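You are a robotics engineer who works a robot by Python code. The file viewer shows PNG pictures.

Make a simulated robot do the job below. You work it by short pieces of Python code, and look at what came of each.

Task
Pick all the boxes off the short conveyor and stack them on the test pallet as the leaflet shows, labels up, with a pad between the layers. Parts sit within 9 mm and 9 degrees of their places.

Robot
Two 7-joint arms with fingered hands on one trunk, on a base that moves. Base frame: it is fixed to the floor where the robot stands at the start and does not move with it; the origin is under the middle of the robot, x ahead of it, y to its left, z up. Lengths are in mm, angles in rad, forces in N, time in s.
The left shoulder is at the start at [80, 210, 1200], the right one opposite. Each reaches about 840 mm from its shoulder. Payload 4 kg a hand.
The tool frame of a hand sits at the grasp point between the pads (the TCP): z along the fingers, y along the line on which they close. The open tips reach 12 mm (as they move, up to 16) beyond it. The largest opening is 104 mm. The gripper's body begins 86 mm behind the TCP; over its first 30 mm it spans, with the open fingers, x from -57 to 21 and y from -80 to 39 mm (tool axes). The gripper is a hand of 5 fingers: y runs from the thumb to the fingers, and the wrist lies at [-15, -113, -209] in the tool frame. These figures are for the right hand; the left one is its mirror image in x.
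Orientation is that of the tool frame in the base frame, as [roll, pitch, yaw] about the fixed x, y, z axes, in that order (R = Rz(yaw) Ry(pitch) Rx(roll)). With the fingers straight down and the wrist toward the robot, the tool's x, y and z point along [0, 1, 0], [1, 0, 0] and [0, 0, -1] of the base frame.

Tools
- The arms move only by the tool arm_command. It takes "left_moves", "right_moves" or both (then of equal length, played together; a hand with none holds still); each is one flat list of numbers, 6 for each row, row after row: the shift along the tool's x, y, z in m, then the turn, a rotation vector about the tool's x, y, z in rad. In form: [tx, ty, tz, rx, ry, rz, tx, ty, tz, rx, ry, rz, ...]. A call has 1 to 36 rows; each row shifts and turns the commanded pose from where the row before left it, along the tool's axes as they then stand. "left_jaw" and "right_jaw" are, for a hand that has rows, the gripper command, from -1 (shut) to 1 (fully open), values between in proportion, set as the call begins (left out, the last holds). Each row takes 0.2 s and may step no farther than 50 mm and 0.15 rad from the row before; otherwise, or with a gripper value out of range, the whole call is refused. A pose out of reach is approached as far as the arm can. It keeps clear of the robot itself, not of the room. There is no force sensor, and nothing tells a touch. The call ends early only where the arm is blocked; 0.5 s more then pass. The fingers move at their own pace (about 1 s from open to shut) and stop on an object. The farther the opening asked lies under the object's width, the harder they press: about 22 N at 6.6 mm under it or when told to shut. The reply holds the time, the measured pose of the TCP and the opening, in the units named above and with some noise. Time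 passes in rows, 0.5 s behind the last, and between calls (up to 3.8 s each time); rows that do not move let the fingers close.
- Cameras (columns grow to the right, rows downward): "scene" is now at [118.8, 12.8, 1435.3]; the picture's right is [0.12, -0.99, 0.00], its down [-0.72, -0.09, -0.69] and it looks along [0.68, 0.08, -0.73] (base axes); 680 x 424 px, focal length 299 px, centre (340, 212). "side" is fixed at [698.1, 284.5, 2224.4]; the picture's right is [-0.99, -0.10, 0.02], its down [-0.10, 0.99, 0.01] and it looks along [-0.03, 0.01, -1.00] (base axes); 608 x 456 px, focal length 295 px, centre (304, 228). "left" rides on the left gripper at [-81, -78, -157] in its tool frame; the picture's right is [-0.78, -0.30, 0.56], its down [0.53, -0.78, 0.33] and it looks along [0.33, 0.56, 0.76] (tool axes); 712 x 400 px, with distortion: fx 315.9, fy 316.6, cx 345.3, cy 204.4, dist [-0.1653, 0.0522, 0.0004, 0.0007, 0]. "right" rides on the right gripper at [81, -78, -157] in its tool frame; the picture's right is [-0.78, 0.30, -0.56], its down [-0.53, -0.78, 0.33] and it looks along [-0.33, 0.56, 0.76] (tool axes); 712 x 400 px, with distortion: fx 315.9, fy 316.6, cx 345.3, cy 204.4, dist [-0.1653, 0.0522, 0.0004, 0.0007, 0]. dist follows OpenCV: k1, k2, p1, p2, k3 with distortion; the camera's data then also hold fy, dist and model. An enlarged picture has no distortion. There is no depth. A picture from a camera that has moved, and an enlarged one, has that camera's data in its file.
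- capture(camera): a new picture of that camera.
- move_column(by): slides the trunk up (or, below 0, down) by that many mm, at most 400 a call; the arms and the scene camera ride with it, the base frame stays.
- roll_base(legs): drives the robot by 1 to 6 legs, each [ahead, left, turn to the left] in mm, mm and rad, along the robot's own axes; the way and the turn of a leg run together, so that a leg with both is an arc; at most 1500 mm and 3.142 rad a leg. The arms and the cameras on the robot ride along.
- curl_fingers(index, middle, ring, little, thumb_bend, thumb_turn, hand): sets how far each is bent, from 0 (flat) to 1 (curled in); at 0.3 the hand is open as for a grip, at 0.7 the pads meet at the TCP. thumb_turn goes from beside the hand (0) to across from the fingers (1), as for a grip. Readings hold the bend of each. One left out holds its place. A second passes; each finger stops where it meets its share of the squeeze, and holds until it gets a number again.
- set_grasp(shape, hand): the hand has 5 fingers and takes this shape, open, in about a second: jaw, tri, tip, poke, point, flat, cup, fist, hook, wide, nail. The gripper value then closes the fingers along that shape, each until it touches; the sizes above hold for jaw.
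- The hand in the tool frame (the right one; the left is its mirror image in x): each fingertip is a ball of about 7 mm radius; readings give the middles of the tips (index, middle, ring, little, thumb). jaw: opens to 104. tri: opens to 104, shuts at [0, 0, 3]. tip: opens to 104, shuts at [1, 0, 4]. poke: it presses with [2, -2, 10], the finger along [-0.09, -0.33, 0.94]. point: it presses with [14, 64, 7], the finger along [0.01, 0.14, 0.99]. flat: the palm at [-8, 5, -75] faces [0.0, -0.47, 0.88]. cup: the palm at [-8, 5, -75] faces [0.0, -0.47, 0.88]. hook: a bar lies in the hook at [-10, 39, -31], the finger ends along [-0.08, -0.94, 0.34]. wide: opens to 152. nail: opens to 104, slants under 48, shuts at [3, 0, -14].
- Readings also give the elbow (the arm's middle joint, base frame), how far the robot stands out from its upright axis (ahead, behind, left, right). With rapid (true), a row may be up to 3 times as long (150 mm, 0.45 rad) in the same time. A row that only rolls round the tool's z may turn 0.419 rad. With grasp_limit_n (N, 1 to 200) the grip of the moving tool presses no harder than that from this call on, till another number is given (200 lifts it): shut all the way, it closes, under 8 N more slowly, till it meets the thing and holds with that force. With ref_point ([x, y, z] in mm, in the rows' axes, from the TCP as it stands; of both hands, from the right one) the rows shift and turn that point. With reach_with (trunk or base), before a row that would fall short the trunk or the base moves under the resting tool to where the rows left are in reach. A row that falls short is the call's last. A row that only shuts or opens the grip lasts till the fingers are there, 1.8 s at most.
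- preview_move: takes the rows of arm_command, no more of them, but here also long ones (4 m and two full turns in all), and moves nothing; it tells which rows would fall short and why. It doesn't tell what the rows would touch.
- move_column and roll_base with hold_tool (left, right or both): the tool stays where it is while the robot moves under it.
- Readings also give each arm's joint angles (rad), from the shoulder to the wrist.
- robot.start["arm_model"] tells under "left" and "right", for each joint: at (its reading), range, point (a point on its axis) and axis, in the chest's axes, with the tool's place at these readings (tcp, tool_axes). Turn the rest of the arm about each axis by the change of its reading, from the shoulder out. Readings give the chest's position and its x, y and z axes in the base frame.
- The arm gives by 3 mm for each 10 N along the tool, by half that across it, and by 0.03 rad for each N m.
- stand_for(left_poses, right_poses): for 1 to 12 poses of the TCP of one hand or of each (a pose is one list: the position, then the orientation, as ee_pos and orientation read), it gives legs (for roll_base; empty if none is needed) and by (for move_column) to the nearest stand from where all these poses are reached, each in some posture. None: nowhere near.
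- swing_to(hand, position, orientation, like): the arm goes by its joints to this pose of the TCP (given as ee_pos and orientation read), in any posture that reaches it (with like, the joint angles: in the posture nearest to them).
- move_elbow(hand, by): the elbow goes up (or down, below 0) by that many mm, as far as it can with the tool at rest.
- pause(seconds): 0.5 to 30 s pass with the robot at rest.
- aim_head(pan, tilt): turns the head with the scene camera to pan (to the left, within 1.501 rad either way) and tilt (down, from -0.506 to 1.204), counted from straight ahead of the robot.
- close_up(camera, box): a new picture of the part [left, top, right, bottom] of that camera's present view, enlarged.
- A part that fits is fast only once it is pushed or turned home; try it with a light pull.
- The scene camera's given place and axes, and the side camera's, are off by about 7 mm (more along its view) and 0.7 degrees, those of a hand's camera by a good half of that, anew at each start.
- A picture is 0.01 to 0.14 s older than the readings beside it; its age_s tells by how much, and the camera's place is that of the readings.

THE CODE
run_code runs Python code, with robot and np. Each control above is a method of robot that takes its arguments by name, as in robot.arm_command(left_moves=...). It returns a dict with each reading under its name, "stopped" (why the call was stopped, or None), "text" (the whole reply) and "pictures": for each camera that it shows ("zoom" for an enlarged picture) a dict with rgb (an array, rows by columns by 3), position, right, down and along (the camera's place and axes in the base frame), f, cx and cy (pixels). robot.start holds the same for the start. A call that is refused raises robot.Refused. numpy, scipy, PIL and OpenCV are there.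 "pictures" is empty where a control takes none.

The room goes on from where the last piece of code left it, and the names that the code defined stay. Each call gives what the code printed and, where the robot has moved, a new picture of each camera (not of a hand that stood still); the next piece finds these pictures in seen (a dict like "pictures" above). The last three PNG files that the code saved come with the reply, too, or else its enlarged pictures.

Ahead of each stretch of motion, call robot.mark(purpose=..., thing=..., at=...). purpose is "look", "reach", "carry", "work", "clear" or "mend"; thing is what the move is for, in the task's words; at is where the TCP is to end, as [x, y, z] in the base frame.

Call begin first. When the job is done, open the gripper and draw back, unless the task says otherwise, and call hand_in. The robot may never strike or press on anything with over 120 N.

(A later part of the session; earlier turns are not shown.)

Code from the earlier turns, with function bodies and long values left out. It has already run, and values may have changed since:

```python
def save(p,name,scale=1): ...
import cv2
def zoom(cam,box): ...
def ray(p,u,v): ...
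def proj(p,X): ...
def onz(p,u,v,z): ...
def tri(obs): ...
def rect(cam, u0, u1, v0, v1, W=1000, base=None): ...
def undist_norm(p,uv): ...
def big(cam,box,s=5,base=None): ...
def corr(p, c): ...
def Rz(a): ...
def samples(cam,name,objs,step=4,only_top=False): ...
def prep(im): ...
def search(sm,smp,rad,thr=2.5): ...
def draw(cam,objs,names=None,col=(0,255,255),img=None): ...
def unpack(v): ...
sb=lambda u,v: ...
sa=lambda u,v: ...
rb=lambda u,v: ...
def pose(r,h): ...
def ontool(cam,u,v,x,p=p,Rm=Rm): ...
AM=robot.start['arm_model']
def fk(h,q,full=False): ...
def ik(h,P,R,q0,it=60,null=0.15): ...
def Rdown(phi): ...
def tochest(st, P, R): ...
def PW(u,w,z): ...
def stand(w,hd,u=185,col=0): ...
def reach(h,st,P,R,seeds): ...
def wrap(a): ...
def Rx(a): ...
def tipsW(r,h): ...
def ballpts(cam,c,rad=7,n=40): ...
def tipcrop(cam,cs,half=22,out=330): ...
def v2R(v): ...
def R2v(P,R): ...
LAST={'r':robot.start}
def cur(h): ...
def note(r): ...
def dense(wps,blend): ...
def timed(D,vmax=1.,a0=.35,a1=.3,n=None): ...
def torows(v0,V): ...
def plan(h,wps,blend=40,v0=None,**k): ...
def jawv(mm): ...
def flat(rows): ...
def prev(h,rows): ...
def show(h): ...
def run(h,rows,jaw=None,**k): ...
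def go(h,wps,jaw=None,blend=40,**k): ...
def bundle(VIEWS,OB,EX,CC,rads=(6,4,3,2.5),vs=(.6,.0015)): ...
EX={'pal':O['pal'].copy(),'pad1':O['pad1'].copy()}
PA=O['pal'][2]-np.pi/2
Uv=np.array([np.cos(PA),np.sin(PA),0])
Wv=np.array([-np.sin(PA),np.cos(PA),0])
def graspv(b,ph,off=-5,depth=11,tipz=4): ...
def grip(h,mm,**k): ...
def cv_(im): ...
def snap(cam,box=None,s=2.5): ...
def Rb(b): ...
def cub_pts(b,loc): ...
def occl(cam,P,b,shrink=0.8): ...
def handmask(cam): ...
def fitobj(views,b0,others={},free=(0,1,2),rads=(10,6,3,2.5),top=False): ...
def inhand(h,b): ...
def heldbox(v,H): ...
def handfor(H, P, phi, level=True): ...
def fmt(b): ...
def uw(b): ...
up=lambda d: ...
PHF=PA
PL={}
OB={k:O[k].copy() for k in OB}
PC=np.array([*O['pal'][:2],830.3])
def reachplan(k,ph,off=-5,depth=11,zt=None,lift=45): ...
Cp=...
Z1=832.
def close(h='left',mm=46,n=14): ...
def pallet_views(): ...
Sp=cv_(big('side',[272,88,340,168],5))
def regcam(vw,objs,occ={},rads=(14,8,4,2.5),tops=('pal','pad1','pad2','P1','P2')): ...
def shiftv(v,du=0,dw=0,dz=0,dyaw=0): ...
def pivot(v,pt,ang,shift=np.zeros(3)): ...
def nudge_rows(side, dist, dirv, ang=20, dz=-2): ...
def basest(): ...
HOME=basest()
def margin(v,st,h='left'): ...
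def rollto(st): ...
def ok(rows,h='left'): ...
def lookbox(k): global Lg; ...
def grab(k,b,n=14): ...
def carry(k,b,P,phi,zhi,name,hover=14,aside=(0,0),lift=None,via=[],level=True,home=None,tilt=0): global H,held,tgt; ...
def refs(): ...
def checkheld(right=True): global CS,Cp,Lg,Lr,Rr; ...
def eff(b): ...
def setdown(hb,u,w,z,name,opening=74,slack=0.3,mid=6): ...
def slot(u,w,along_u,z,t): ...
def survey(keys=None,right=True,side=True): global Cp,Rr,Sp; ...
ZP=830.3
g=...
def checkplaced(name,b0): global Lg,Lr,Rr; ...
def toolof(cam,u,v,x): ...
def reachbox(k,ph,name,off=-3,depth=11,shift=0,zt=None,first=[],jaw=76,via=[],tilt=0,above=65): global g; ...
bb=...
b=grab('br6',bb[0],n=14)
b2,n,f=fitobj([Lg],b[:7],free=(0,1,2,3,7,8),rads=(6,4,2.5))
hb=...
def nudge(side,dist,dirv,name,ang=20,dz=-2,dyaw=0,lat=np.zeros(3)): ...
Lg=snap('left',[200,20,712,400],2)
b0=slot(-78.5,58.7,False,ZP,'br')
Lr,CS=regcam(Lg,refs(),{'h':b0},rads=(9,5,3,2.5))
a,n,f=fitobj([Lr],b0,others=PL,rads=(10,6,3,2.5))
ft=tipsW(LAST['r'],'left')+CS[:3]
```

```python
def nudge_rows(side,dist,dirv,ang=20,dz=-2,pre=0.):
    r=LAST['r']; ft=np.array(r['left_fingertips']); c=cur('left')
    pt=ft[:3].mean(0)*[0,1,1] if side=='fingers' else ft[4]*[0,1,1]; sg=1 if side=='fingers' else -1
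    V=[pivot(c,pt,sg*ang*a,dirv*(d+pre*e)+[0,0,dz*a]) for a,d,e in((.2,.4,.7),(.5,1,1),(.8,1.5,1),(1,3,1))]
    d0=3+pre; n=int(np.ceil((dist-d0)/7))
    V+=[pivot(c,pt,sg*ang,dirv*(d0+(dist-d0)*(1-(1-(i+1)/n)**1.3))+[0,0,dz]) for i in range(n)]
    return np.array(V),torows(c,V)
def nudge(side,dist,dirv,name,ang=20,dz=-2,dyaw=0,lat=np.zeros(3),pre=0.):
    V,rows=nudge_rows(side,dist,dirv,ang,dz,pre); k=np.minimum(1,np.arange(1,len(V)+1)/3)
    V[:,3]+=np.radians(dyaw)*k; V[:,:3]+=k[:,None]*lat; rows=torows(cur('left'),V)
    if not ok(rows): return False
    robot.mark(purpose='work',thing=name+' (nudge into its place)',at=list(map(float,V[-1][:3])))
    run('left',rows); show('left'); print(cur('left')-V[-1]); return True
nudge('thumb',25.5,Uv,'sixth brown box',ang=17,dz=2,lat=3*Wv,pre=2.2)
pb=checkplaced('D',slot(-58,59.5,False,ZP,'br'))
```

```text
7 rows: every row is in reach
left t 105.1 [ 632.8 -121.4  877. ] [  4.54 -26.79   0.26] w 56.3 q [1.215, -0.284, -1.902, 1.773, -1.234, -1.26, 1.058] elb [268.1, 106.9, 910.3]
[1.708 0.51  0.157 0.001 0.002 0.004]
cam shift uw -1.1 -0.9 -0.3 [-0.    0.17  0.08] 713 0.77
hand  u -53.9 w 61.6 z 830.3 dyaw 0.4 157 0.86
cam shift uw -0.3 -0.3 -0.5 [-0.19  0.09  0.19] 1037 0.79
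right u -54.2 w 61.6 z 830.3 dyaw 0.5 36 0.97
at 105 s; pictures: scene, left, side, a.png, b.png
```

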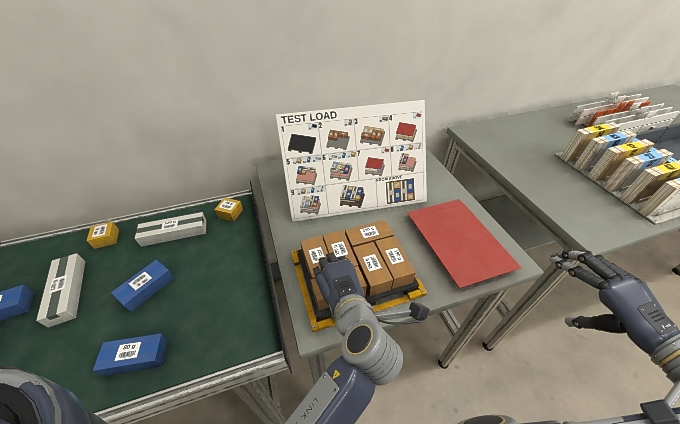

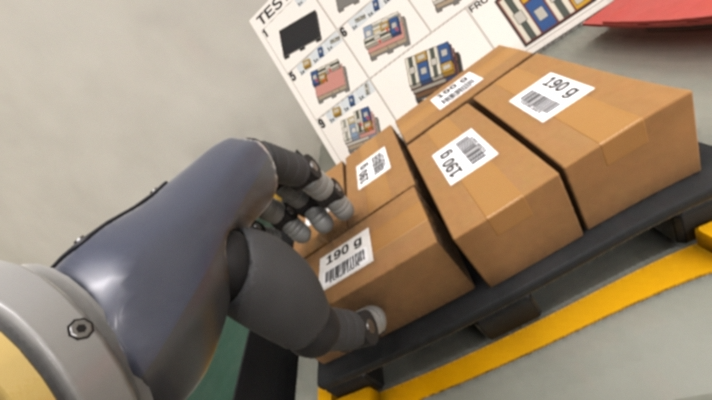

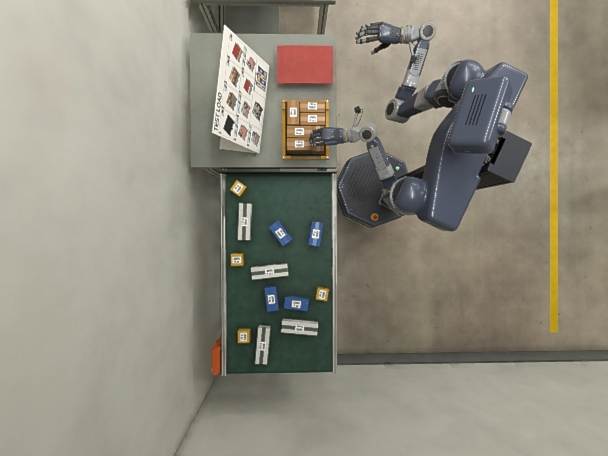

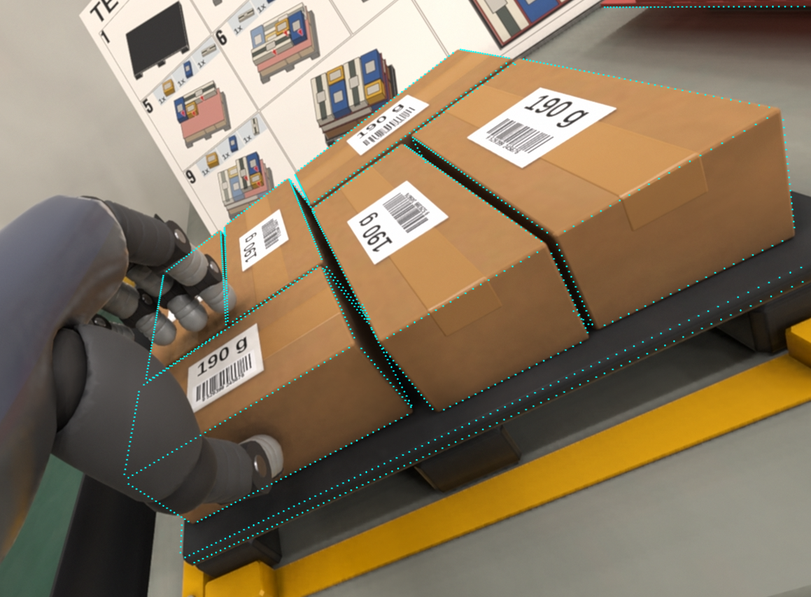

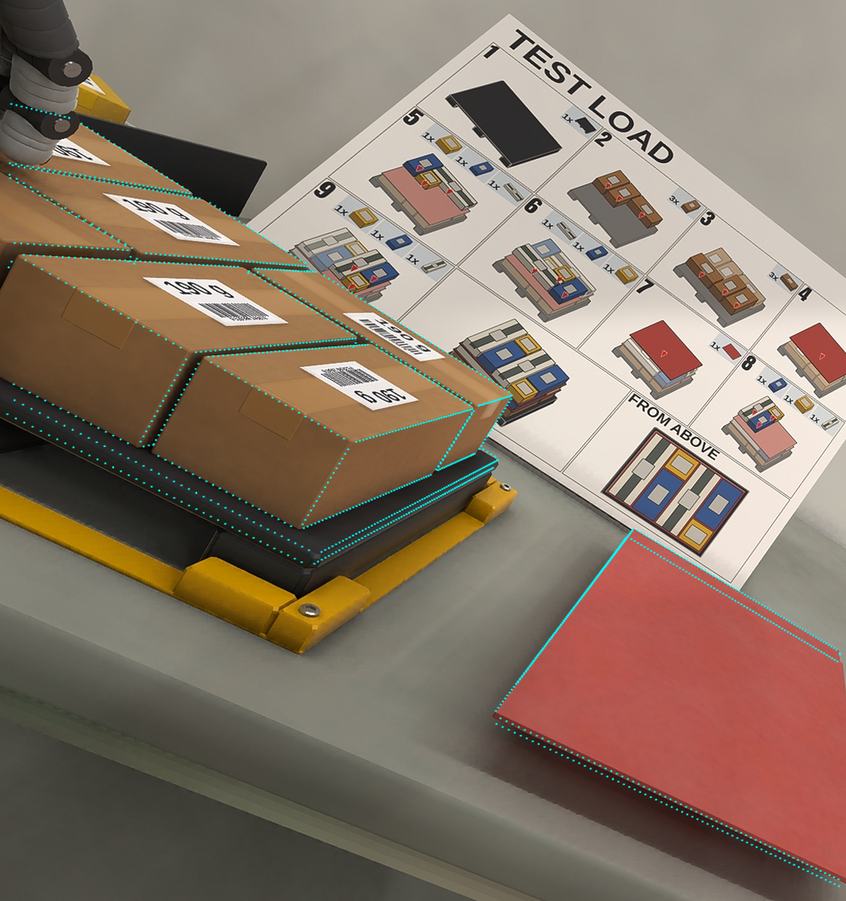

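```python
PL['D']=pb
seedsR=[np.array(LAST['r']['right_joint angles']),np.array(AM['right']['at']),np.array([0.2,1.05,1,1,-1,-1.2,.5]),np.array([0.2,.5,1,1,0,-.8,0])]
def padv(u,w,z,phi_deg,th): return np.r_[PW(u,w,z),PA+np.radians(phi_deg),np.radians(th-90),0]
print(uw(EX['pad1']),uw(EX['pad2']),EX['pad1'][4:])
def mR(v,st):
    m,q=reach('right',st,v[:3],v2R(v),seedsR)
    if q is None: return -1
    p_=fk('right',q,True)[3]; W=lambda x:(Rz(st[2])@x+[st[0],st[1],1200+st[3]]).round()
    return round(m,2),q.round(2),W(p_[3]),W(p_[5])
print('pick',mR(padv(-118,-300,825,0,25),basest()))
print('pre',mR(padv(-190,-300,830,0,25),basest()))
for hd,w in((15,-135),(20,-100),(25,-60),(15,-180)):
    st=stand(w,hd,190)
    print(hd,w,np.round(st,1))
    for v in(padv(0,-125,875,90,35),padv(0,-155,890,90,35),padv(0,-115,970,90,15)): print('   ',mR(v,st))
```

```text
u -13.4 w -300.0 z 822.8 dyaw 0.0 u 15.1 w -299.9 z 819.8 dyaw 0.0 [235.529 177.684   3.   ]
pick (np.float64(0.59), array([ 0.04,  0.33,  0.97,  0.95,  1.58, -1.42, -2.04]), array([ 278., -258.,  914.]), array([ 374., -523.,  811.]))
pre (np.float64(0.47), array([ 0.16,  0.2 ,  0.92,  1.08,  1.64, -1.54, -1.95]), array([ 242., -250.,  905.]), array([ 302., -531.,  816.]))
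15 -135 [ 202.6 -115.2    0.3    0. ]
    (np.float64(0.0), array([ 1.01,  0.77, -0.72,  0.6 ,  1.97, -2.  , -1.89]), array([ 469., -443.,  974.]), array([ 747., -532.,  902.]))
    -1
    -1
20 -100 [199.1 -80.4   0.3   0. ]
    -1
    -1
    -1
25 -60 [195.1 -40.6   0.4   0. ]
    -1
    -1
    -1
15 -180 [ 207.1 -160.     0.3    0. ]
    (np.float64(0.09), array([ 0.98,  0.66, -0.69,  0.77,  1.93, -1.92, -1.81]), array([ 458., -467.,  954.]), array([ 747., -532.,  902.]))
    (np.float64(0.05), array([ 1.04,  0.74, -0.76,  0.73,  2.01, -1.96, -1.8 ]), array([ 464., -488.,  968.]), array([ 750., -562.,  917.]))
    (np.float64(0.03), array([ 0.89,  0.6 , -0.46,  0.86,  2.18, -1.97, -1.58]), array([ 456., -441.,  942.]), array([ 746., -517.,  915.]))
at 105 s; pictures: none, as the robot has not moved
```

```python
PADST=np.array(stand(-310,8,190)); print(PADST)
for v in(padv(-190,-300,835,0,25),padv(-115,-300,825,0,25),padv(-100,-270,980,30,15),padv(0,-125,875,90,35),padv(0,-155,890,90,35),padv(0,-115,970,90,15)): print('   ',mR(v,PADST))
def rebase(v,s_from,s_to):
    v=np.array(v,float); d=Rz(s_to[2]-s_from[2])@np.r_[v[:2]-s_from[:2],0]; v[:2]=np.array(s_to[:2])+d[:2]; v[3]+=s_to[2]-s_from[2]; return v
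preR=padv(-205,-300,840,0,25); preR_now=rebase(preR,PADST,basest()); print(preR_now)
c=cur('left'); waitL=np.array([700,200,940,0,0,0.])
VL,rl=plan('left',[shiftv(c,-6,0,3),shiftv(c,-8,0,55),waitL],blend=[5,35])
VR,rr=plan('right',[preR_now],n=len(rl)); 
if len(rr)>len(rl): VL,rl=plan('left',[shiftv(c,-6,0,3),shiftv(c,-8,0,55),waitL],blend=[5,35],n=len(rr))
print(len(rl),len(rr)); print(robot.preview_move(left_moves=flat(rl),right_moves=flat(rr))['text'])
print(rebase(waitL,basest(),PADST)); print(mR(preR_now,basest()))
```

```text
[ 220.202 -289.329    0.14     0.   ]
    (np.float64(0.4), array([ 1.14, -0.75,  0.16,  1.63,  2.04, -1.5 , -2.29]), array([ 211., -303.,  994.]), array([ 302., -531.,  821.]))
    (np.float64(0.51), array([ 1.19, -0.65, -0.09,  1.58,  2.  , -1.29, -2.34]), array([ 228., -318.,  972.]), array([ 377., -523.,  811.]))
    (np.float64(0.68), array([ 0.55, -0.42,  0.22,  1.89,  2.09, -1.31, -1.79]), array([ 199., -427.,  934.]), array([ 445., -600.,  925.]))
    (np.float64(0.26), array([ 0.31,  0.49, -0.11,  0.93,  1.63, -1.75, -1.71]), array([ 448., -510.,  926.]), array([ 747., -532.,  902.]))
    (np.float64(0.23), array([ 0.45,  0.52, -0.25,  0.95,  1.71, -1.78, -1.68]), array([ 451., -533.,  930.]), array([ 750., -562.,  917.]))
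    (np.float64(0.22), array([ 0.17,  0.48,  0.07,  0.99,  1.91, -1.78, -1.59]), array([ 446., -490.,  925.]), array([ 746., -517.,  915.]))
[ 363.228 -336.858  840.      -0.384   -1.134    0.   ]
12 12
left hand would fall short: row 8, 9, 10, 11, 12 (row 8: joint 1 at its end (1 is at the shoulder); short by 17.0 mm and 0.017 rad; another posture of the arm reaches the last pose; with reach_with the robot looks for a place from which the rows are in reach)
left fingertips at the last pose, as now bent (base frame): [[734.0, 192.0, 935.0], [735.0, 210.0, 935.0], [735.0, 226.0, 939.0], [737.0, 242.0, 951.0], [663.0, 199.0, 936.0]]
right fingertips at the last pose, as now bent (base frame): [[391.0, -341.0, 892.0], [385.0, -357.0, 893.0], [376.0, -371.0, 894.0], [353.0, -378.0, 900.0], [342.0, -327.0, 786.0]]
[570.011 138.618 940.      0.485   0.      0.   ]
(np.float64(0.38), array([ 1.13, -0.77,  0.21,  1.64,  2.05, -1.54, -2.28]), array([175., -19., 999.]), array([ 137., -262.,  826.]))
at 105 s; pictures: scene, side
```

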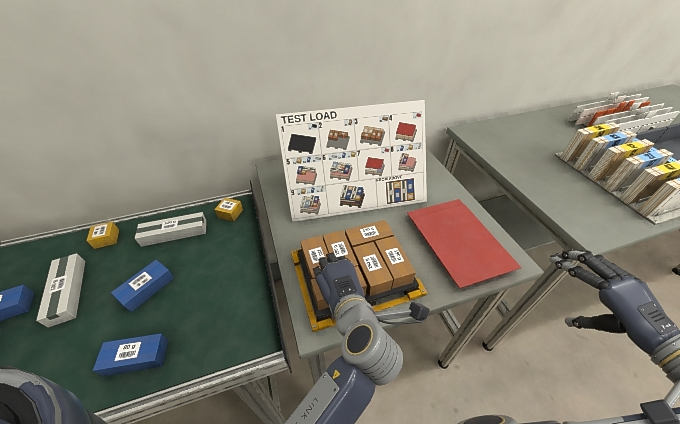

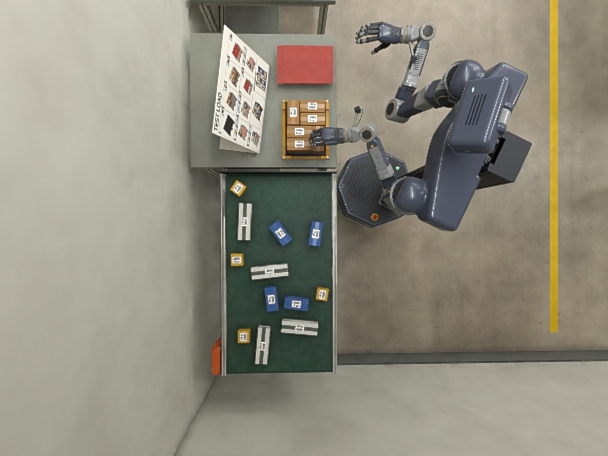

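```python
for wl in([800,110,945,-.35,0,0],[760,90,945,-.5,0,0],[820,150,945,-.5,0,0],[700,80,945,0,-.2,0]):
    wl=np.array(wl,float); VL,rl=plan('left',[shiftv(c,-6,0,3),shiftv(c,-8,0,60),wl],blend=[5,35])
    print(wl,len(rl),rebase(wl,basest(),PADST)[:3],prev('left',rl).split('\n')[0])
```

```text
[800.   110.   945.    -0.35   0.     0.  ] 11 [700.425 105.57  945.   ] left hand would fall short: row 7, 8, 9, 10, 11 (row 7: joint 1 at its end (1 is at the shoulder); short by 41.0 mm and 0.087 rad; another posture of the arm reaches the last pose; with reach_with the robot looks for a place from which the rows are in reach)
[760.   90.  945.   -0.5   0.    0. ] 10 [674.349  69.237 945.   ] left hand would fall short: row 6, 7, 8, 9, 10 (row 6: joint 1 at its end (1 is at the shoulder); short by 14.0 mm and 0.035 rad; another posture of the arm reaches the last pose; with reach_with the robot looks for a place from which the rows are in reach)
[820.  150.  945.   -0.5   0.    0. ] 12 [699.487 150.281 945.   ] left hand would fall short: row 7, 8, 9, 10, 11, 12 (row 7: joint 1 at its end (1 is at the shoulder); short by 39.0 mm and 0.087 rad; another posture of the arm reaches the last pose; with reach_with the robot looks for a place from which the rows are in reach)
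[700.   80.  945.    0.   -0.2   0. ] 9 [625.917  32.436 945.   ] left hand would fall short: row 8, 9 (row 8: joint 1 at its end (1 is at the shoulder); short by 11.0 mm and 0.017 rad; another posture of the arm reaches the last pose; with reach_with the robot looks for a place from which the rows are in reach)
at 105 s; pictures: scene, side
```

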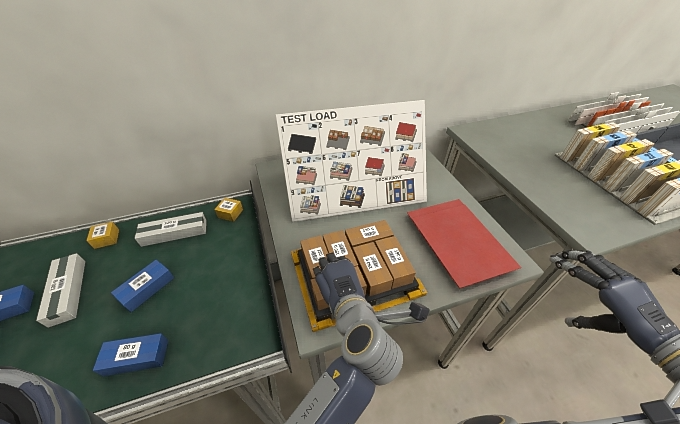

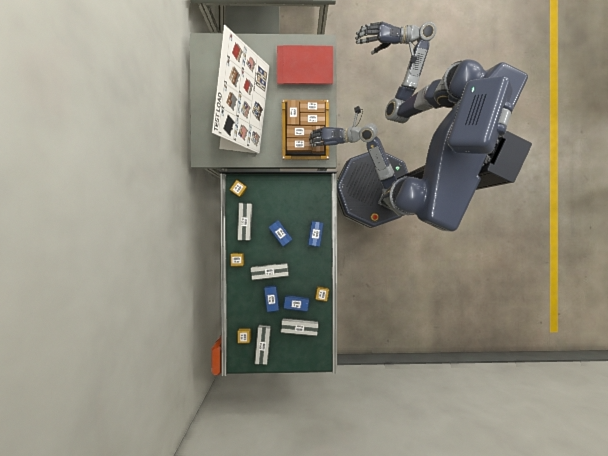

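```python
def worldfk(h,q,st):
    P,R,ax,pt=fk(h,q,True); Q=Rz(st[2]); o=np.array([st[0],st[1],1200+st[3]]); return Q@P+o,Q@R,pt@Q.T+o
st=basest(); qn=np.array(LAST['r']['left_joint angles'])
lifted=shiftv(c,-8,0,75); lifted[4]=np.radians(-15)
q1,e,m,pt=ik('left',*tochest(st,lifted[:3],v2R(lifted)),qn,30,0.0); print(q1,e,m)
waitL=np.array([790,170,960,-.3,0,0.])
q2,e,m,pt=ik('left',*tochest(st,waitL[:3],v2R(waitL)),[1.05,0.75,-1.05,1.37,0.47,-1.13,0.28],30,0.05); print(q2,e,m)
for a in np.linspace(0,1,9):
    P,R,pt=worldfk('left',q1+(q2-q1)*a,st); print(round(a,2),P.round(),np.degrees(R2v(P,R)[3:]).round(),'elbow',pt[3].round())
print(rebase(waitL,st,PADST))
VR,rr=plan('right',[preR_now]); VL,rl=plan('left',[shiftv(c,-6,0,3),lifted],blend=5,n=len(rr)); print(len(rl),len(rr))
print(robot.preview_move(left_moves=flat(rl),right_moves=flat(rr))['text'])
```

```text
[ 1.474 -0.654 -2.007  1.915 -1.208 -1.347  0.561] 2.9386341033841073e-13 0.3931608549405532
[ 1.218  0.879 -0.992  1.729  0.773 -1.475  0.116] 1.3310197300755143e-13 0.5325142038138331
0.0 [ 625. -122.  952.] [  5. -15.   0.] elbow [243.   3. 958.]
0.12 [625. -93. 878.] [-1. -8.  5.] elbow [259.  49. 930.]
0.25 [631. -48. 822.] [-4. -1.  8.] elbow [281.  97. 911.]
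0.38 [645.   5. 788.] [-5.  4. 10.] elbow [306. 145. 903.]
0.5 [667.  58. 778.] [-6.  8. 10.] elbow [336. 192. 904.]
0.62 [696. 106. 791.] [-7.  9.  8.] elbow [368. 236. 914.]
0.75 [730. 142. 827.] [-9.  8.  6.] elbow [401. 276. 935.]
0.88 [763. 164. 884.] [-12.   5.   3.] elbow [434. 310. 965.]
1.0 [790. 170. 960.] [-17.   0.  -0.] elbow [ 466.  337. 1002.]
[663.624 154.002 960.      0.185   0.      0.   ]
8 8
right hand would fall short: row 5, 6 (row 5: the arm would meet the robot's body; short by 12.0 mm and 0.035 rad; another posture of the arm reaches the last pose; with reach_with the robot looks for a place from which the rows are in reach)
left fingertips at the last pose, as now bent (base frame): [[660.0, -128.0, 957.0], [660.0, -110.0, 958.0], [657.0, -94.0, 962.0], [655.0, -78.0, 974.0], [591.0, -126.0, 940.0]]
right fingertips at the last pose, as now bent (base frame): [[391.0, -341.0, 892.0], [385.0, -357.0, 892.0], [376.0, -371.0, 894.0], [353.0, -378.0, 900.0], [342.0, -327.0, 786.0]]
at 105 s; pictures: scene, side
```

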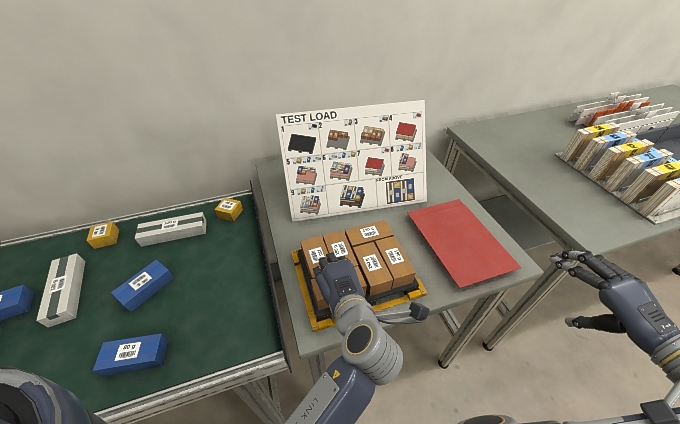

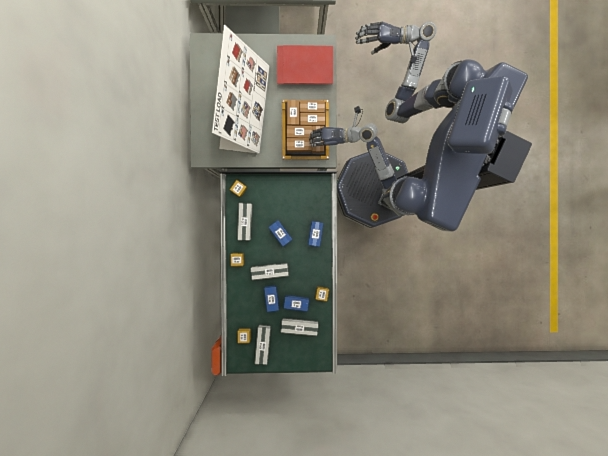

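```python
def pv(h,wps,blend=30,v0=None):
    V,rows=plan(h,wps,blend); 
    if len(rows)>36:
        V=timed(dense([cur(h)]+list(wps),blend),vmax=2.2,a0=1,a1=1); rows=torows(cur(h),V)
    t=prev(h,rows).split('\n')[0]; return len(rows),t[:170]
st=basest(); ye1g=graspv(OB['ye1'],np.radians(-30))
for via in([700,-110,955,0,0,0],[740,-110,955,-.3,0,0],[700,-120,955,-.8,0,0],[720,-60,955,.3,0,0],[690,-60,955,.6,0,0]):
    print(via,pv('left',[shiftv(c,-6,0,3),shiftv(c,-8,0,50),np.array(via,float),np.array([800,150,945,-.3,0,0.]),ye1g+up(60)],blend=[5,30,60,60]))
for S in(PADST,np.array(stand(-280,8,160)),np.array(stand(-260,15,150))):
    print(S)
    for pre in(padv(-165,-310,900,0,30),padv(-175,-330,930,0,35)):
        w=[pre,padv(-160,-300,832,0,25),padv(-115,-300,825,0,25),padv(-115,-300,900,0,20),padv(-60,-220,980,50,15),padv(0,-135,975,90,15),padv(0,-125,875,90,35)]
        print('  ',pv('right',[rebase(x,S,st) for x in w],blend=10))
```

```text
[700, -110, 955, 0, 0, 0] (17, 'left hand would fall short: row 6, 7, 8, 9, 10, 11, 12, 13, 14, 15, 16, 17 (row 6: joint 1, 2 at its end (1 is at the shoulder); short by 10.0 mm and 0.017 rad; another p')
[740, -110, 955, -0.3, 0, 0] (17, 'left hand would fall short: row 6, 7, 8, 9, 10, 11, 12, 13, 14, 15, 16, 17 (row 6: joint 1, 2 at its end (1 is at the shoulder); short by 14.0 mm and 0.052 rad; another p')
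[700, -120, 955, -0.8, 0, 0] (21, 'left hand would fall short: row 9, 10, 11, 12, 13, 14, 15, 16, 17, 18, 19, 20, 21 (row 9: joint 1, 2 at its end (1 is at the shoulder); short by 14.0 mm and 0.122 rad; an')
[720, -60, 955, 0.3, 0, 0] (16, 'left hand would fall short: row 6, 7, 8, 9, 10, 11, 12, 13, 14, 15, 16 (row 6: joint 1, 2 at its end (1 is at the shoulder); short by 18.0 mm and 0.035 rad; another postu')
[690, -60, 955, 0.6, 0, 0] (19, 'left hand would fall short: row 8, 9, 10, 11, 12, 13, 14, 15, 16, 17, 18, 19 (row 8: joint 1, 2 at its end (1 is at the shoulder); short by 22.0 mm and 0.052 rad; another')
[ 220.202 -289.329    0.14     0.   ]
   (25, 'every row is in reach')
   (25, 'every row is in reach')
[ 187.338 -262.497    0.14     0.   ]
   (25, 'every row is in reach')
   (25, 'every row is in reach')
[ 175.378 -243.603    0.262    0.   ]
   (26, 'every row is in reach')
   (26, 'every row is in reach')
at 105 s; pictures: scene, side
```

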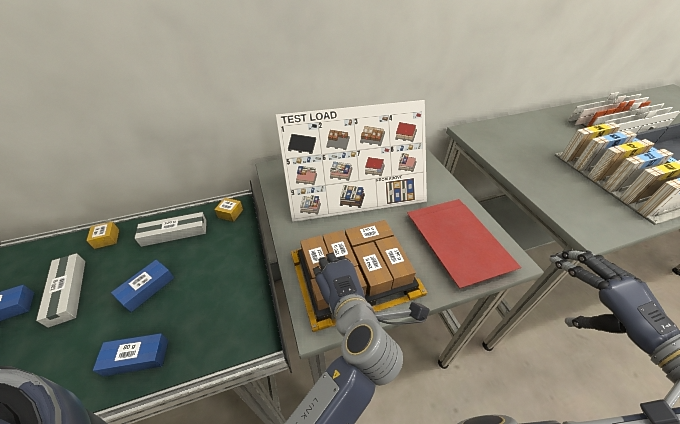

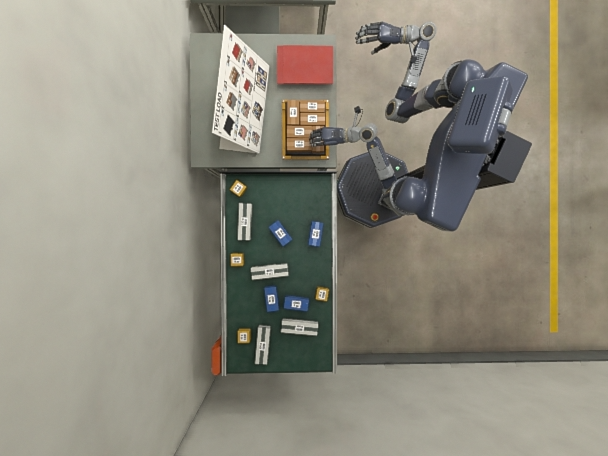

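```python
ye3g=graspv(OB['ye3'],np.radians(-4.4)); pal5=np.r_[PW(0,29,960),PA,0,0]
for wl in([600,300,935,0,0,0],[570,330,935,.2,-.1,0],[620,400,935,.3,0,0],[560,450,920,0,0,0]):
    wl=np.array(wl,float); base_=[shiftv(c,-6,0,3),shiftv(c,-12,0,55),wl]
    print(wl,pv('left',base_,blend=[5,30]))
    print('    ye1',pv('left',base_+[ye1g+up(60),ye1g],blend=[5,30,1,10]))
    print('    ye3',pv('left',base_+[ye3g+up(60),ye3g,ye3g+up(70),pal5],blend=[5,30,1,10,1,30]))
```

```text
[600. 300. 935.   0.   0.   0.] (13, 'every row is in reach')
    ye1 (24, 'every row is in reach')
    ye3 (18, 'every row is in reach')
[570.  330.  935.    0.2  -0.1   0. ] (14, "left hand would fall short: row 8, 9, 10, 11, 12, 13, 14 (row 8: the arm would meet the robot's body; short by 25.0 mm and 0.017 rad; another posture of the arm reaches t")
    ye1 (25, "left hand would fall short: row 8, 9, 10, 11, 12 (row 8: the arm would meet the robot's body; short by 28.0 mm and 0.017 rad; another posture of the arm reaches the last ")
    ye3 (18, "left hand would fall short: row 4, 5, 6, 7, 8, 9, 10, 11, 12, 13, 14 (row 4: the arm would meet the robot's body; short by 31.0 mm and 0.035 rad; another posture of the a")
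[620.  400.  935.    0.3   0.    0. ] (16, 'every row is in reach')
    ye1 (26, 'every row is in reach')
    ye3 (19, 'every row is in reach')
[560. 450. 920.   0.   0.   0.] (17, "left hand would fall short: row 8, 9, 10, 11, 12, 13, 14, 15, 16, 17 (row 8: the arm would meet the robot's body; short by 17.0 mm and 0.017 rad; another posture of the a")
    ye1 (29, "left hand would fall short: row 8, 9, 10, 11, 12, 13, 14, 15, 27, 28 (row 8: the arm would meet the robot's body; short by 29.0 mm and 0.017 rad; another posture of the a")
    ye3 (18, "left hand would fall short: row 4, 5, 6, 7, 8, 9, 10, 11, 12, 13, 14 (row 4: the arm would meet the robot's body; short by 31.0 mm and 0.017 rad; another posture of the a")
at 105 s; pictures: scene, side
```

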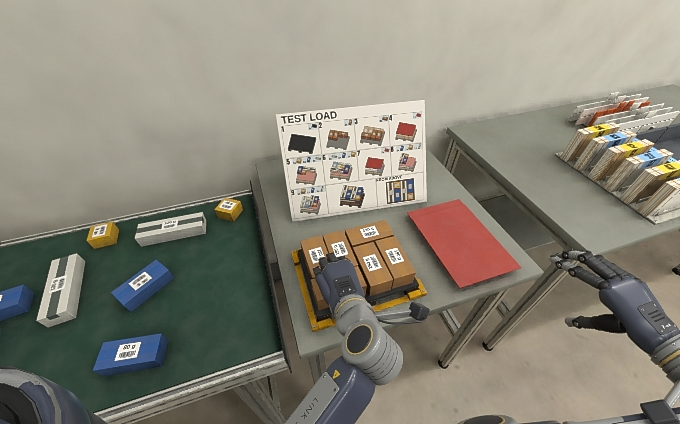

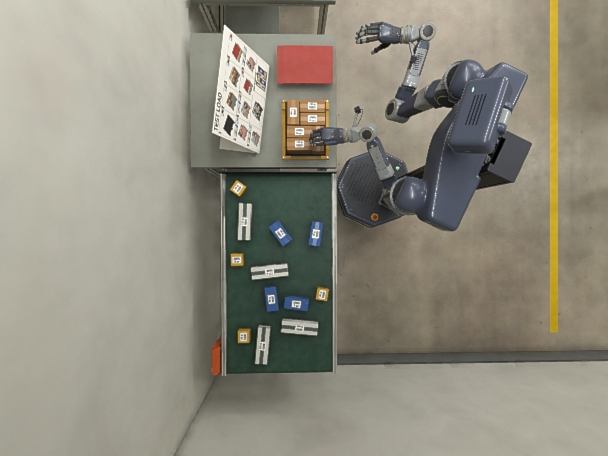

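```python
PADST=np.array(stand(-285,8,170)); st=basest()
waitL=np.array([605,320,935,.05,0,0.]); preR=padv(-172,-305,880,0,28)
VL,rl=plan('left',[shiftv(c,-6,0,3),shiftv(c,-12,0,55),waitL],blend=[5,30])
VR,rr=plan('right',[rebase(preR,PADST,st)],n=len(rl)); print(len(rl),len(rr))
txt=robot.preview_move(left_moves=flat(rl),right_moves=flat(rr))['text']; print(txt)
if txt.startswith('every row'):
    robot.mark(purpose='clear',thing='sixth brown box',at=list(map(float,waitL[:3])))
    note(robot.arm_command(left_moves=flat(rl),right_moves=flat(rr),right_jaw=jawv(15))); show('left'); show('right')
    robot.mark(purpose='reach',thing='first pad',at=list(map(float,padv(-117,-300,828,0,25)[:3])))
    rollto(PADST); show('left'); show('right'); print(LAST['r']['right_fingertips'],LAST['r']['right_bend'])
```

```text
14 14
every row is in reach
left fingertips at the last pose, as now bent (base frame): [[639.0, 313.0, 930.0], [639.0, 332.0, 930.0], [639.0, 348.0, 934.0], [640.0, 364.0, 946.0], [568.0, 317.0, 931.0]]
right fingertips at the last pose, as now bent (base frame): [[431.0, -389.0, 931.0], [426.0, -405.0, 931.0], [416.0, -420.0, 933.0], [394.0, -427.0, 940.0], [377.0, -374.0, 828.0]]
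left t 111.0 [605.9 318.4 933.9] [ 3.05 -0.09 -0.4 ] w 57.2 q [1.276, 0.236, -0.098, 2.185, 0.492, -1.887, -0.492] elb [362.2, 195.0, 903.0]
right t 111.0 [ 399.8 -382.   880. ] [-21.54 -62.09  -0.24] w 15.3 q [1.169, -0.719, 0.091, 1.85, 1.932, -1.335, -2.073] elb [186.1, -28.6, 991.6]
base [ 199.6   -267.1      0.147    0.6  ]
left t 113.2 [407.  224.8 933.2] [31.06  0.26 -0.23] w 57.2 q [1.274, 0.237, -0.099, 2.185, 0.487, -1.89, -0.492] elb [249.2, 3.8, 904.7]
right t 113.2 [ 556.5 -489.   881. ] [  6.3  -62.14  -0.25] w 15.3 q [1.169, -0.717, 0.091, 1.848, 1.932, -1.335, -2.073] elb [195.8, -278.1, 990.6]
[[5.4, 13.7, 4.1], [-10.8, 15.8, 3.4], [-27.6, 15.0, 0.1], [-42.5, 17.2, -12.2], [-0.3, -14.7, 2.5]] [0.64, 0.64, 0.64, 0.64, 0.64, 1.0]
at 113 s; pictures: scene, right, left, side
```

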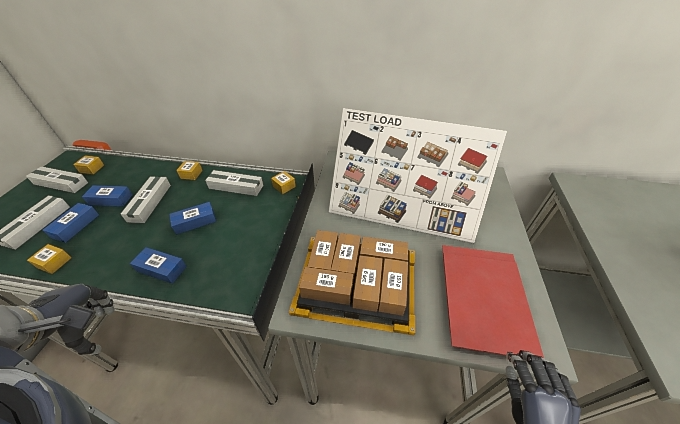

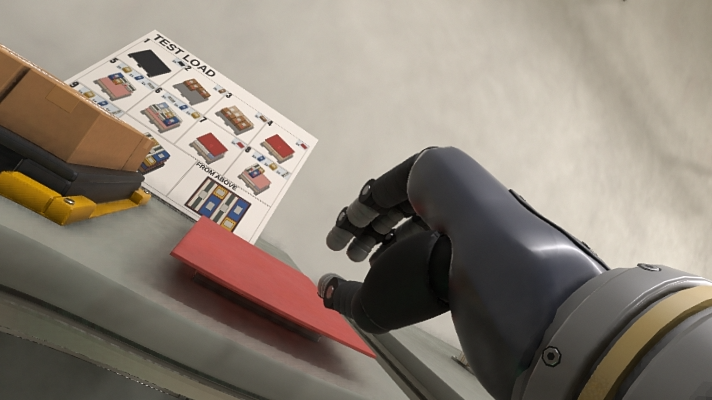

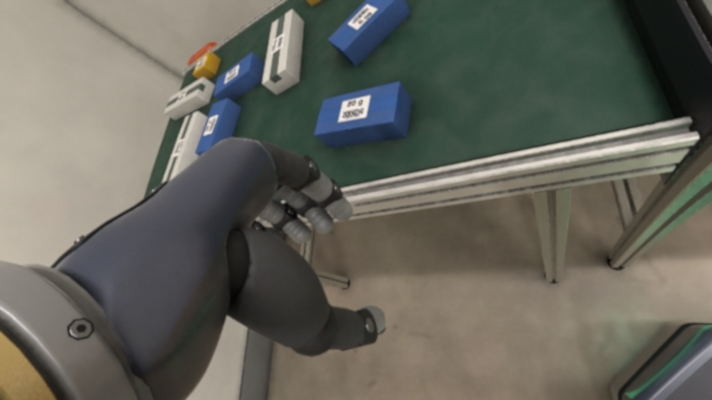

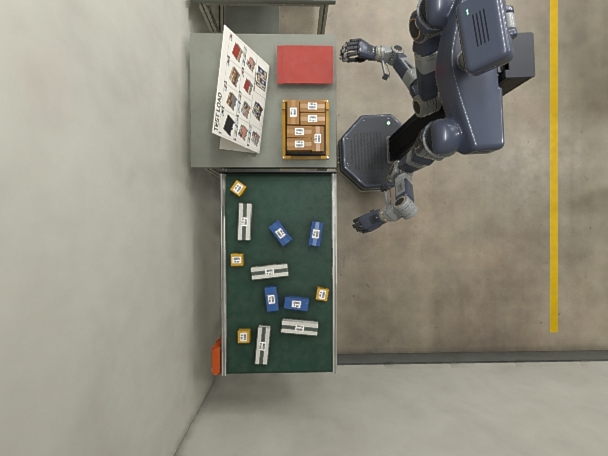

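```python
def survey(keys=None,box=None,side=True):
    global Cp,Sp
    vs=[]
    if box is None:
        p_=robot.capture(camera='scene')['pictures']['scene']; q=proj(p_,[PW(u,w,z) for u in(-130,130) for w in(-390,150) for z in(800,950)])
        box=[max(0,q[:,0].min()),max(0,q[:,1].min()),min(680,q[:,0].max()),min(424,q[:,1].max())]
    Cp,_=regcam(cv_(big('scene',box,4)),EX,PL,rads=(6,3,2.5)); vs.append(Cp)
    if side: Sp=cv_(big('side',[272,80,340,168],5)); vs.append(Sp)
    for k in keys or PL:
        a,n,f=fitobj(vs,PL[k],others={j:PL[j] for j in PL if j!=k},rads=(6,4,2.5),top=k[0]=='P'); print(k,uw(a[:7]),n,f); PL[k]=a[:7]
    save(draw(Cp,PL),'b.png'); 
    if side: save(draw(Sp,PL),'c.png',2)
survey()
Rg=cv_(big('right',[0,30,450,400],3)); Rr,CS=regcam(Rg,refs(),rads=(8,4,2.5))
p,Rm=pose(LAST['r'],'right')
Rt=cv_(big('right',[300,170,420,350],5)); im=(255*(Rt['rgb']/255.)**.6).astype(np.uint8)
for y in range(-50,41,5):
    for z in range(-60,16,5):
        q=proj(Rt,p+Rm@[10,y,z])[0]; b_=(y%20==0 and z%20==0); cv2.circle(im,tuple(np.round(q).astype(int).tolist()),3 if b_ else 1,(255,0,0) if b_ else (255,255,0),-1)
        if b_: cv2.putText(im,f'{y},{z}',(int(q[0])+4,int(q[1])),0,.45,(0,255,255),1)
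save(im,'b.png'); save(draw(Rr,refs()),'a.png',.9)
```

```text
cam shift uw 0.0 0.4 1.7 [0.01 0.08 0.01] 568 0.88
A u 31.4 w 87.6 z 830.3 dyaw 0.7 300 0.92
B u 31.4 w 31.4 z 830.3 dyaw -1.0 295 0.95
C u 58.4 w -57.0 z 830.3 dyaw -0.4 241 0.84
E u -29.6 w -27.2 z 830.3 dyaw -0.1 313 0.96
F u -29.0 w -85.0 z 830.3 dyaw -1.4 362 0.86
D u -52.8 w 63.2 z 830.3 dyaw -0.1 403 0.89
cam shift uw -1.7 0.6 -2.0 [ 0.02 -0.14 -0.12] 992 0.7
at 113 s; pictures: c.png, b.png, a.png
```

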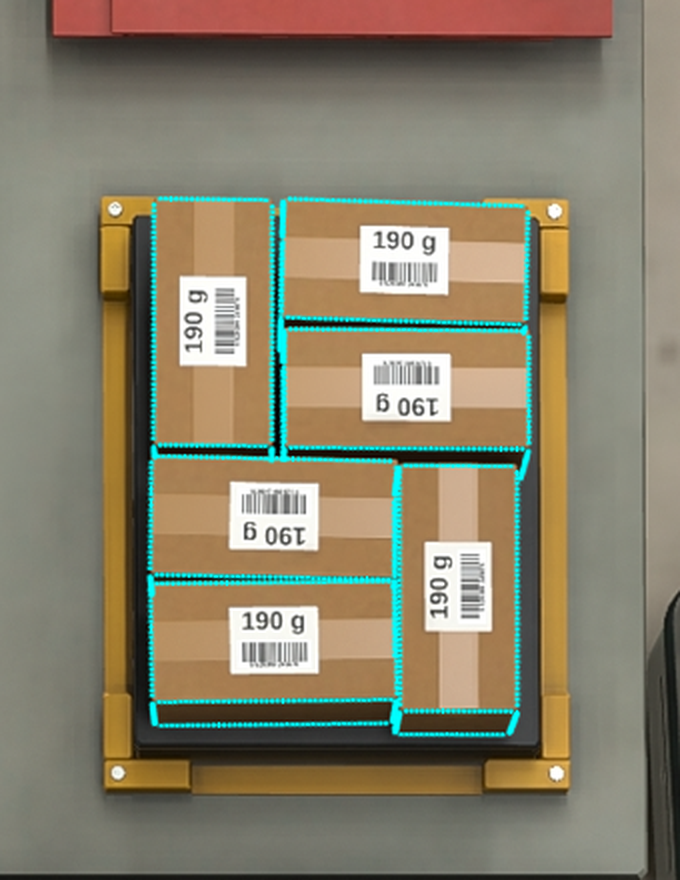

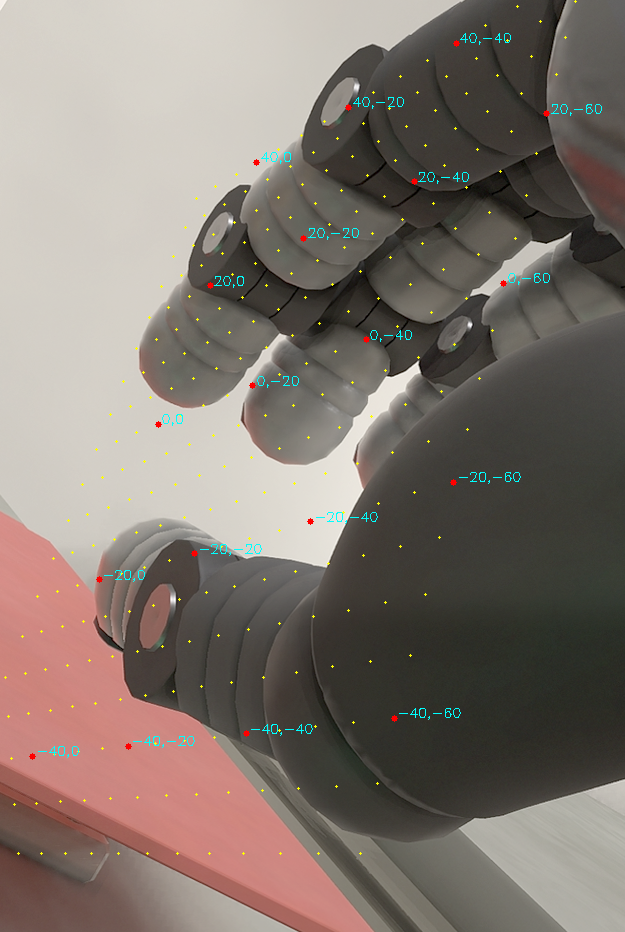

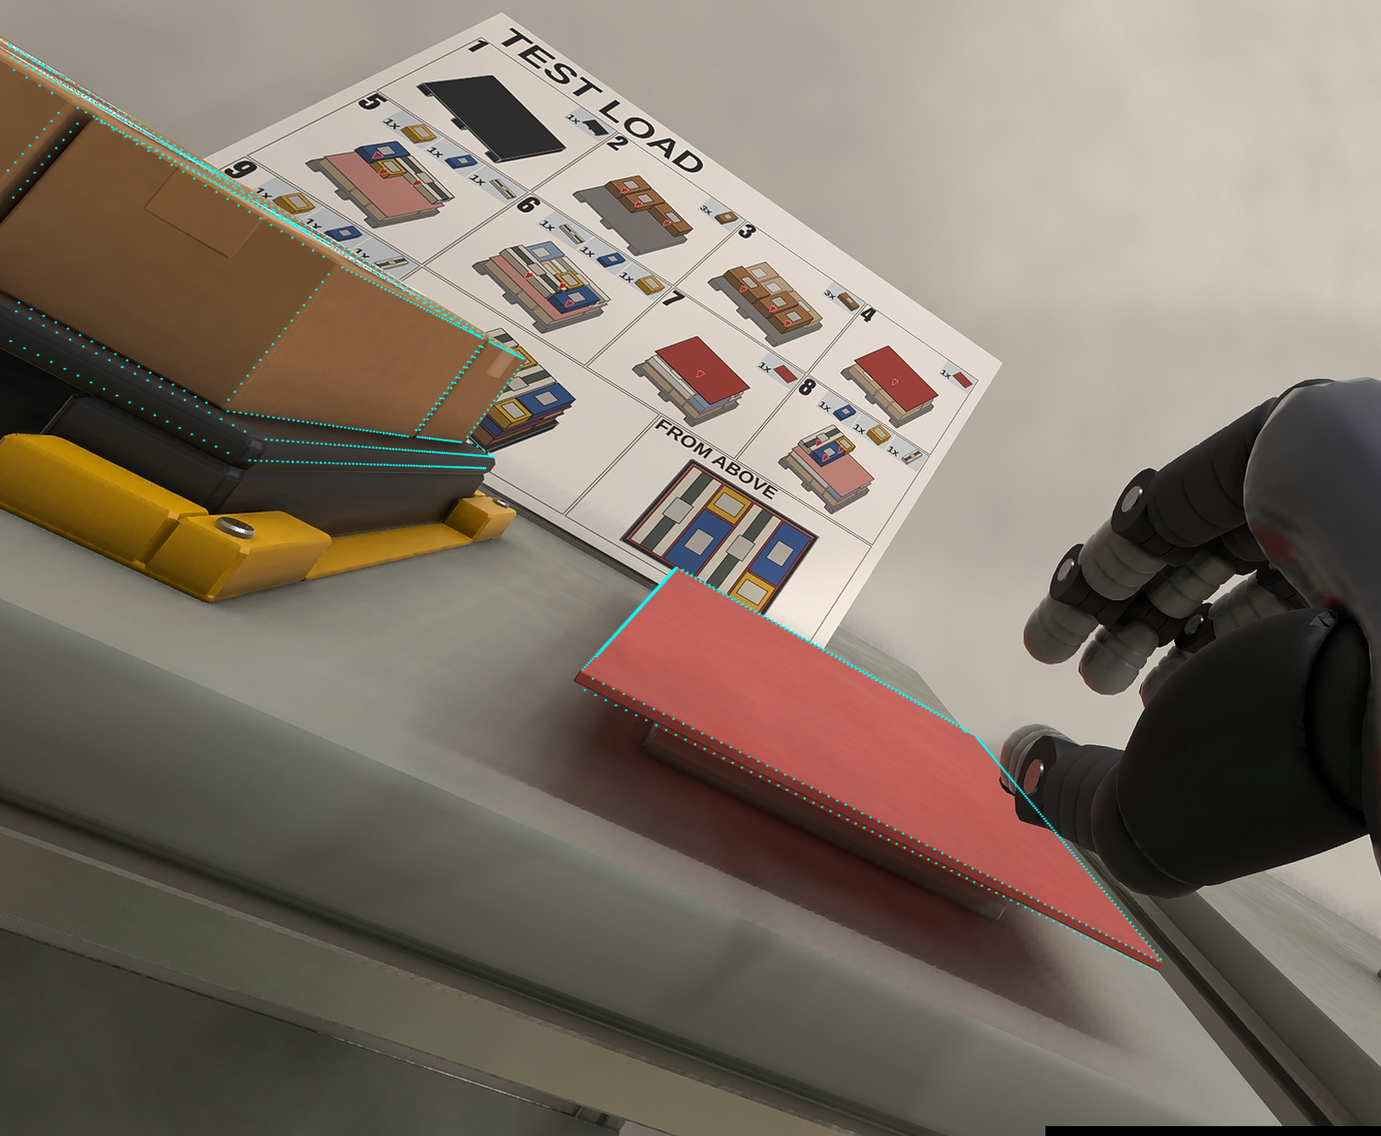

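```python
c=cur('left'); ft=np.array(LAST['r']['left_fingertips']); print(ft)
def tipat(P,phi,tl,pt):
    v=np.r_[0,0,0,np.radians(phi),np.radians(tl),0]; v[:3]=np.array(P)-v2R(v)@pt; return v
for phi,tl_ in((6,0),(6,-10),(20,0),(-20,0)):
    a=tipat(PW(-53,119.1+7+8,863),phi,tl_,ft[0]); b_=tipat(PW(-53,114.2+7,863),phi,tl_,ft[0])
    print(phi,tl_,a[:3],pv('left',[shiftv(a,0,15,50),a,b_,shiftv(a,0,15,50),np.array([520,130,935,.4,0,0])],blend=[30,3,0.1,30]))
```

```text
[[ -6.5  34.9   3.7]
 [ 10.7  35.9   3.3]
 [ 27.1  35.6   0.3]
 [ 43.7  38.7 -12.3]
 [ -0.3 -35.6   3.3]]
6 0 [594.331 -43.318 866.7  ] (16, 'every row is in reach')
6 -10 [594.22  -43.329 860.583] (16, 'every row is in reach')
20 0 [594.701 -51.962 866.7  ] (17, 'every row is in reach')
-20 0 [599.147 -28.089 866.7  ] (18, 'every row is in reach')
at 113 s; pictures: scene, side
```

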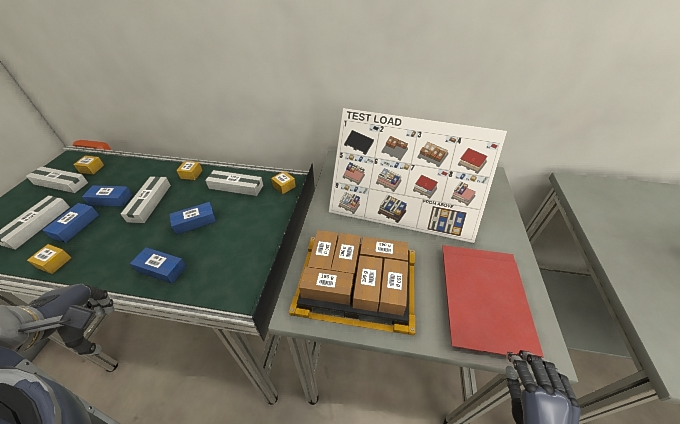

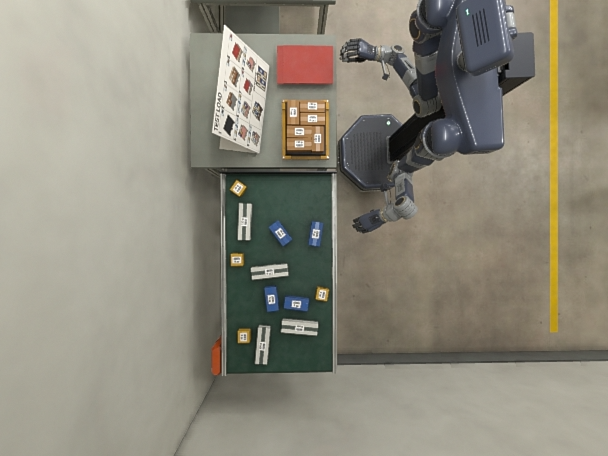

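```python
a=tipat(PW(-53,119.1+7+8,863),6,0,ft[0])
robot.mark(purpose='mend',thing='sixth brown box (push 5 mm to the right)',at=list(map(float,a[:3])))
go('left',[shiftv(a,0,18,50),a],blend=35,a1=.22)
Lg=snap('left',[200,20,712,400],2); Lr,CS=regcam(Lg,refs(),rads=(9,5,3,2.5))
t_=tipsW(LAST['r'],'left')+CS[:3]; print('tips u',(t_-PC)@Uv,'w',(t_-PC)@Wv,'z',t_[:,2])
a2,n,f=fitobj([Lr],PL['D'],others={k:v for k,v in PL.items() if k!='D'},rads=(6,3,2.5)); print(uw(a2),n,f)
save(draw(Lr,refs()),'a.png')
```

```text
12 rows; err [-2.3  2.9 -0.9] [-0.14 -0.15  0.29]
left t 116.0 [592.  -40.4 865.8] [ 5.86 -0.15  0.29] w 57.2 q [0.538, 0.033, -0.665, 2.1, -0.037, -1.48, 0.08] elb [230.4, -41.2, 898.8]
cam shift uw -0.5 2.7 1.0 [-0.2   0.1  -0.03] 568 0.74
tips u [ -55.541  -54.568  -54.901  -51.858 -126.051] w [139.822 157.021 173.405 189.947 145.914] z [863.129 863.618 866.699 879.39  863.377]
u -52.8 w 63.0 z 830.3 dyaw -0.0 tilt 0.0 0.0 176 0.85
at 116 s; pictures: scene, left, side, a.png
```

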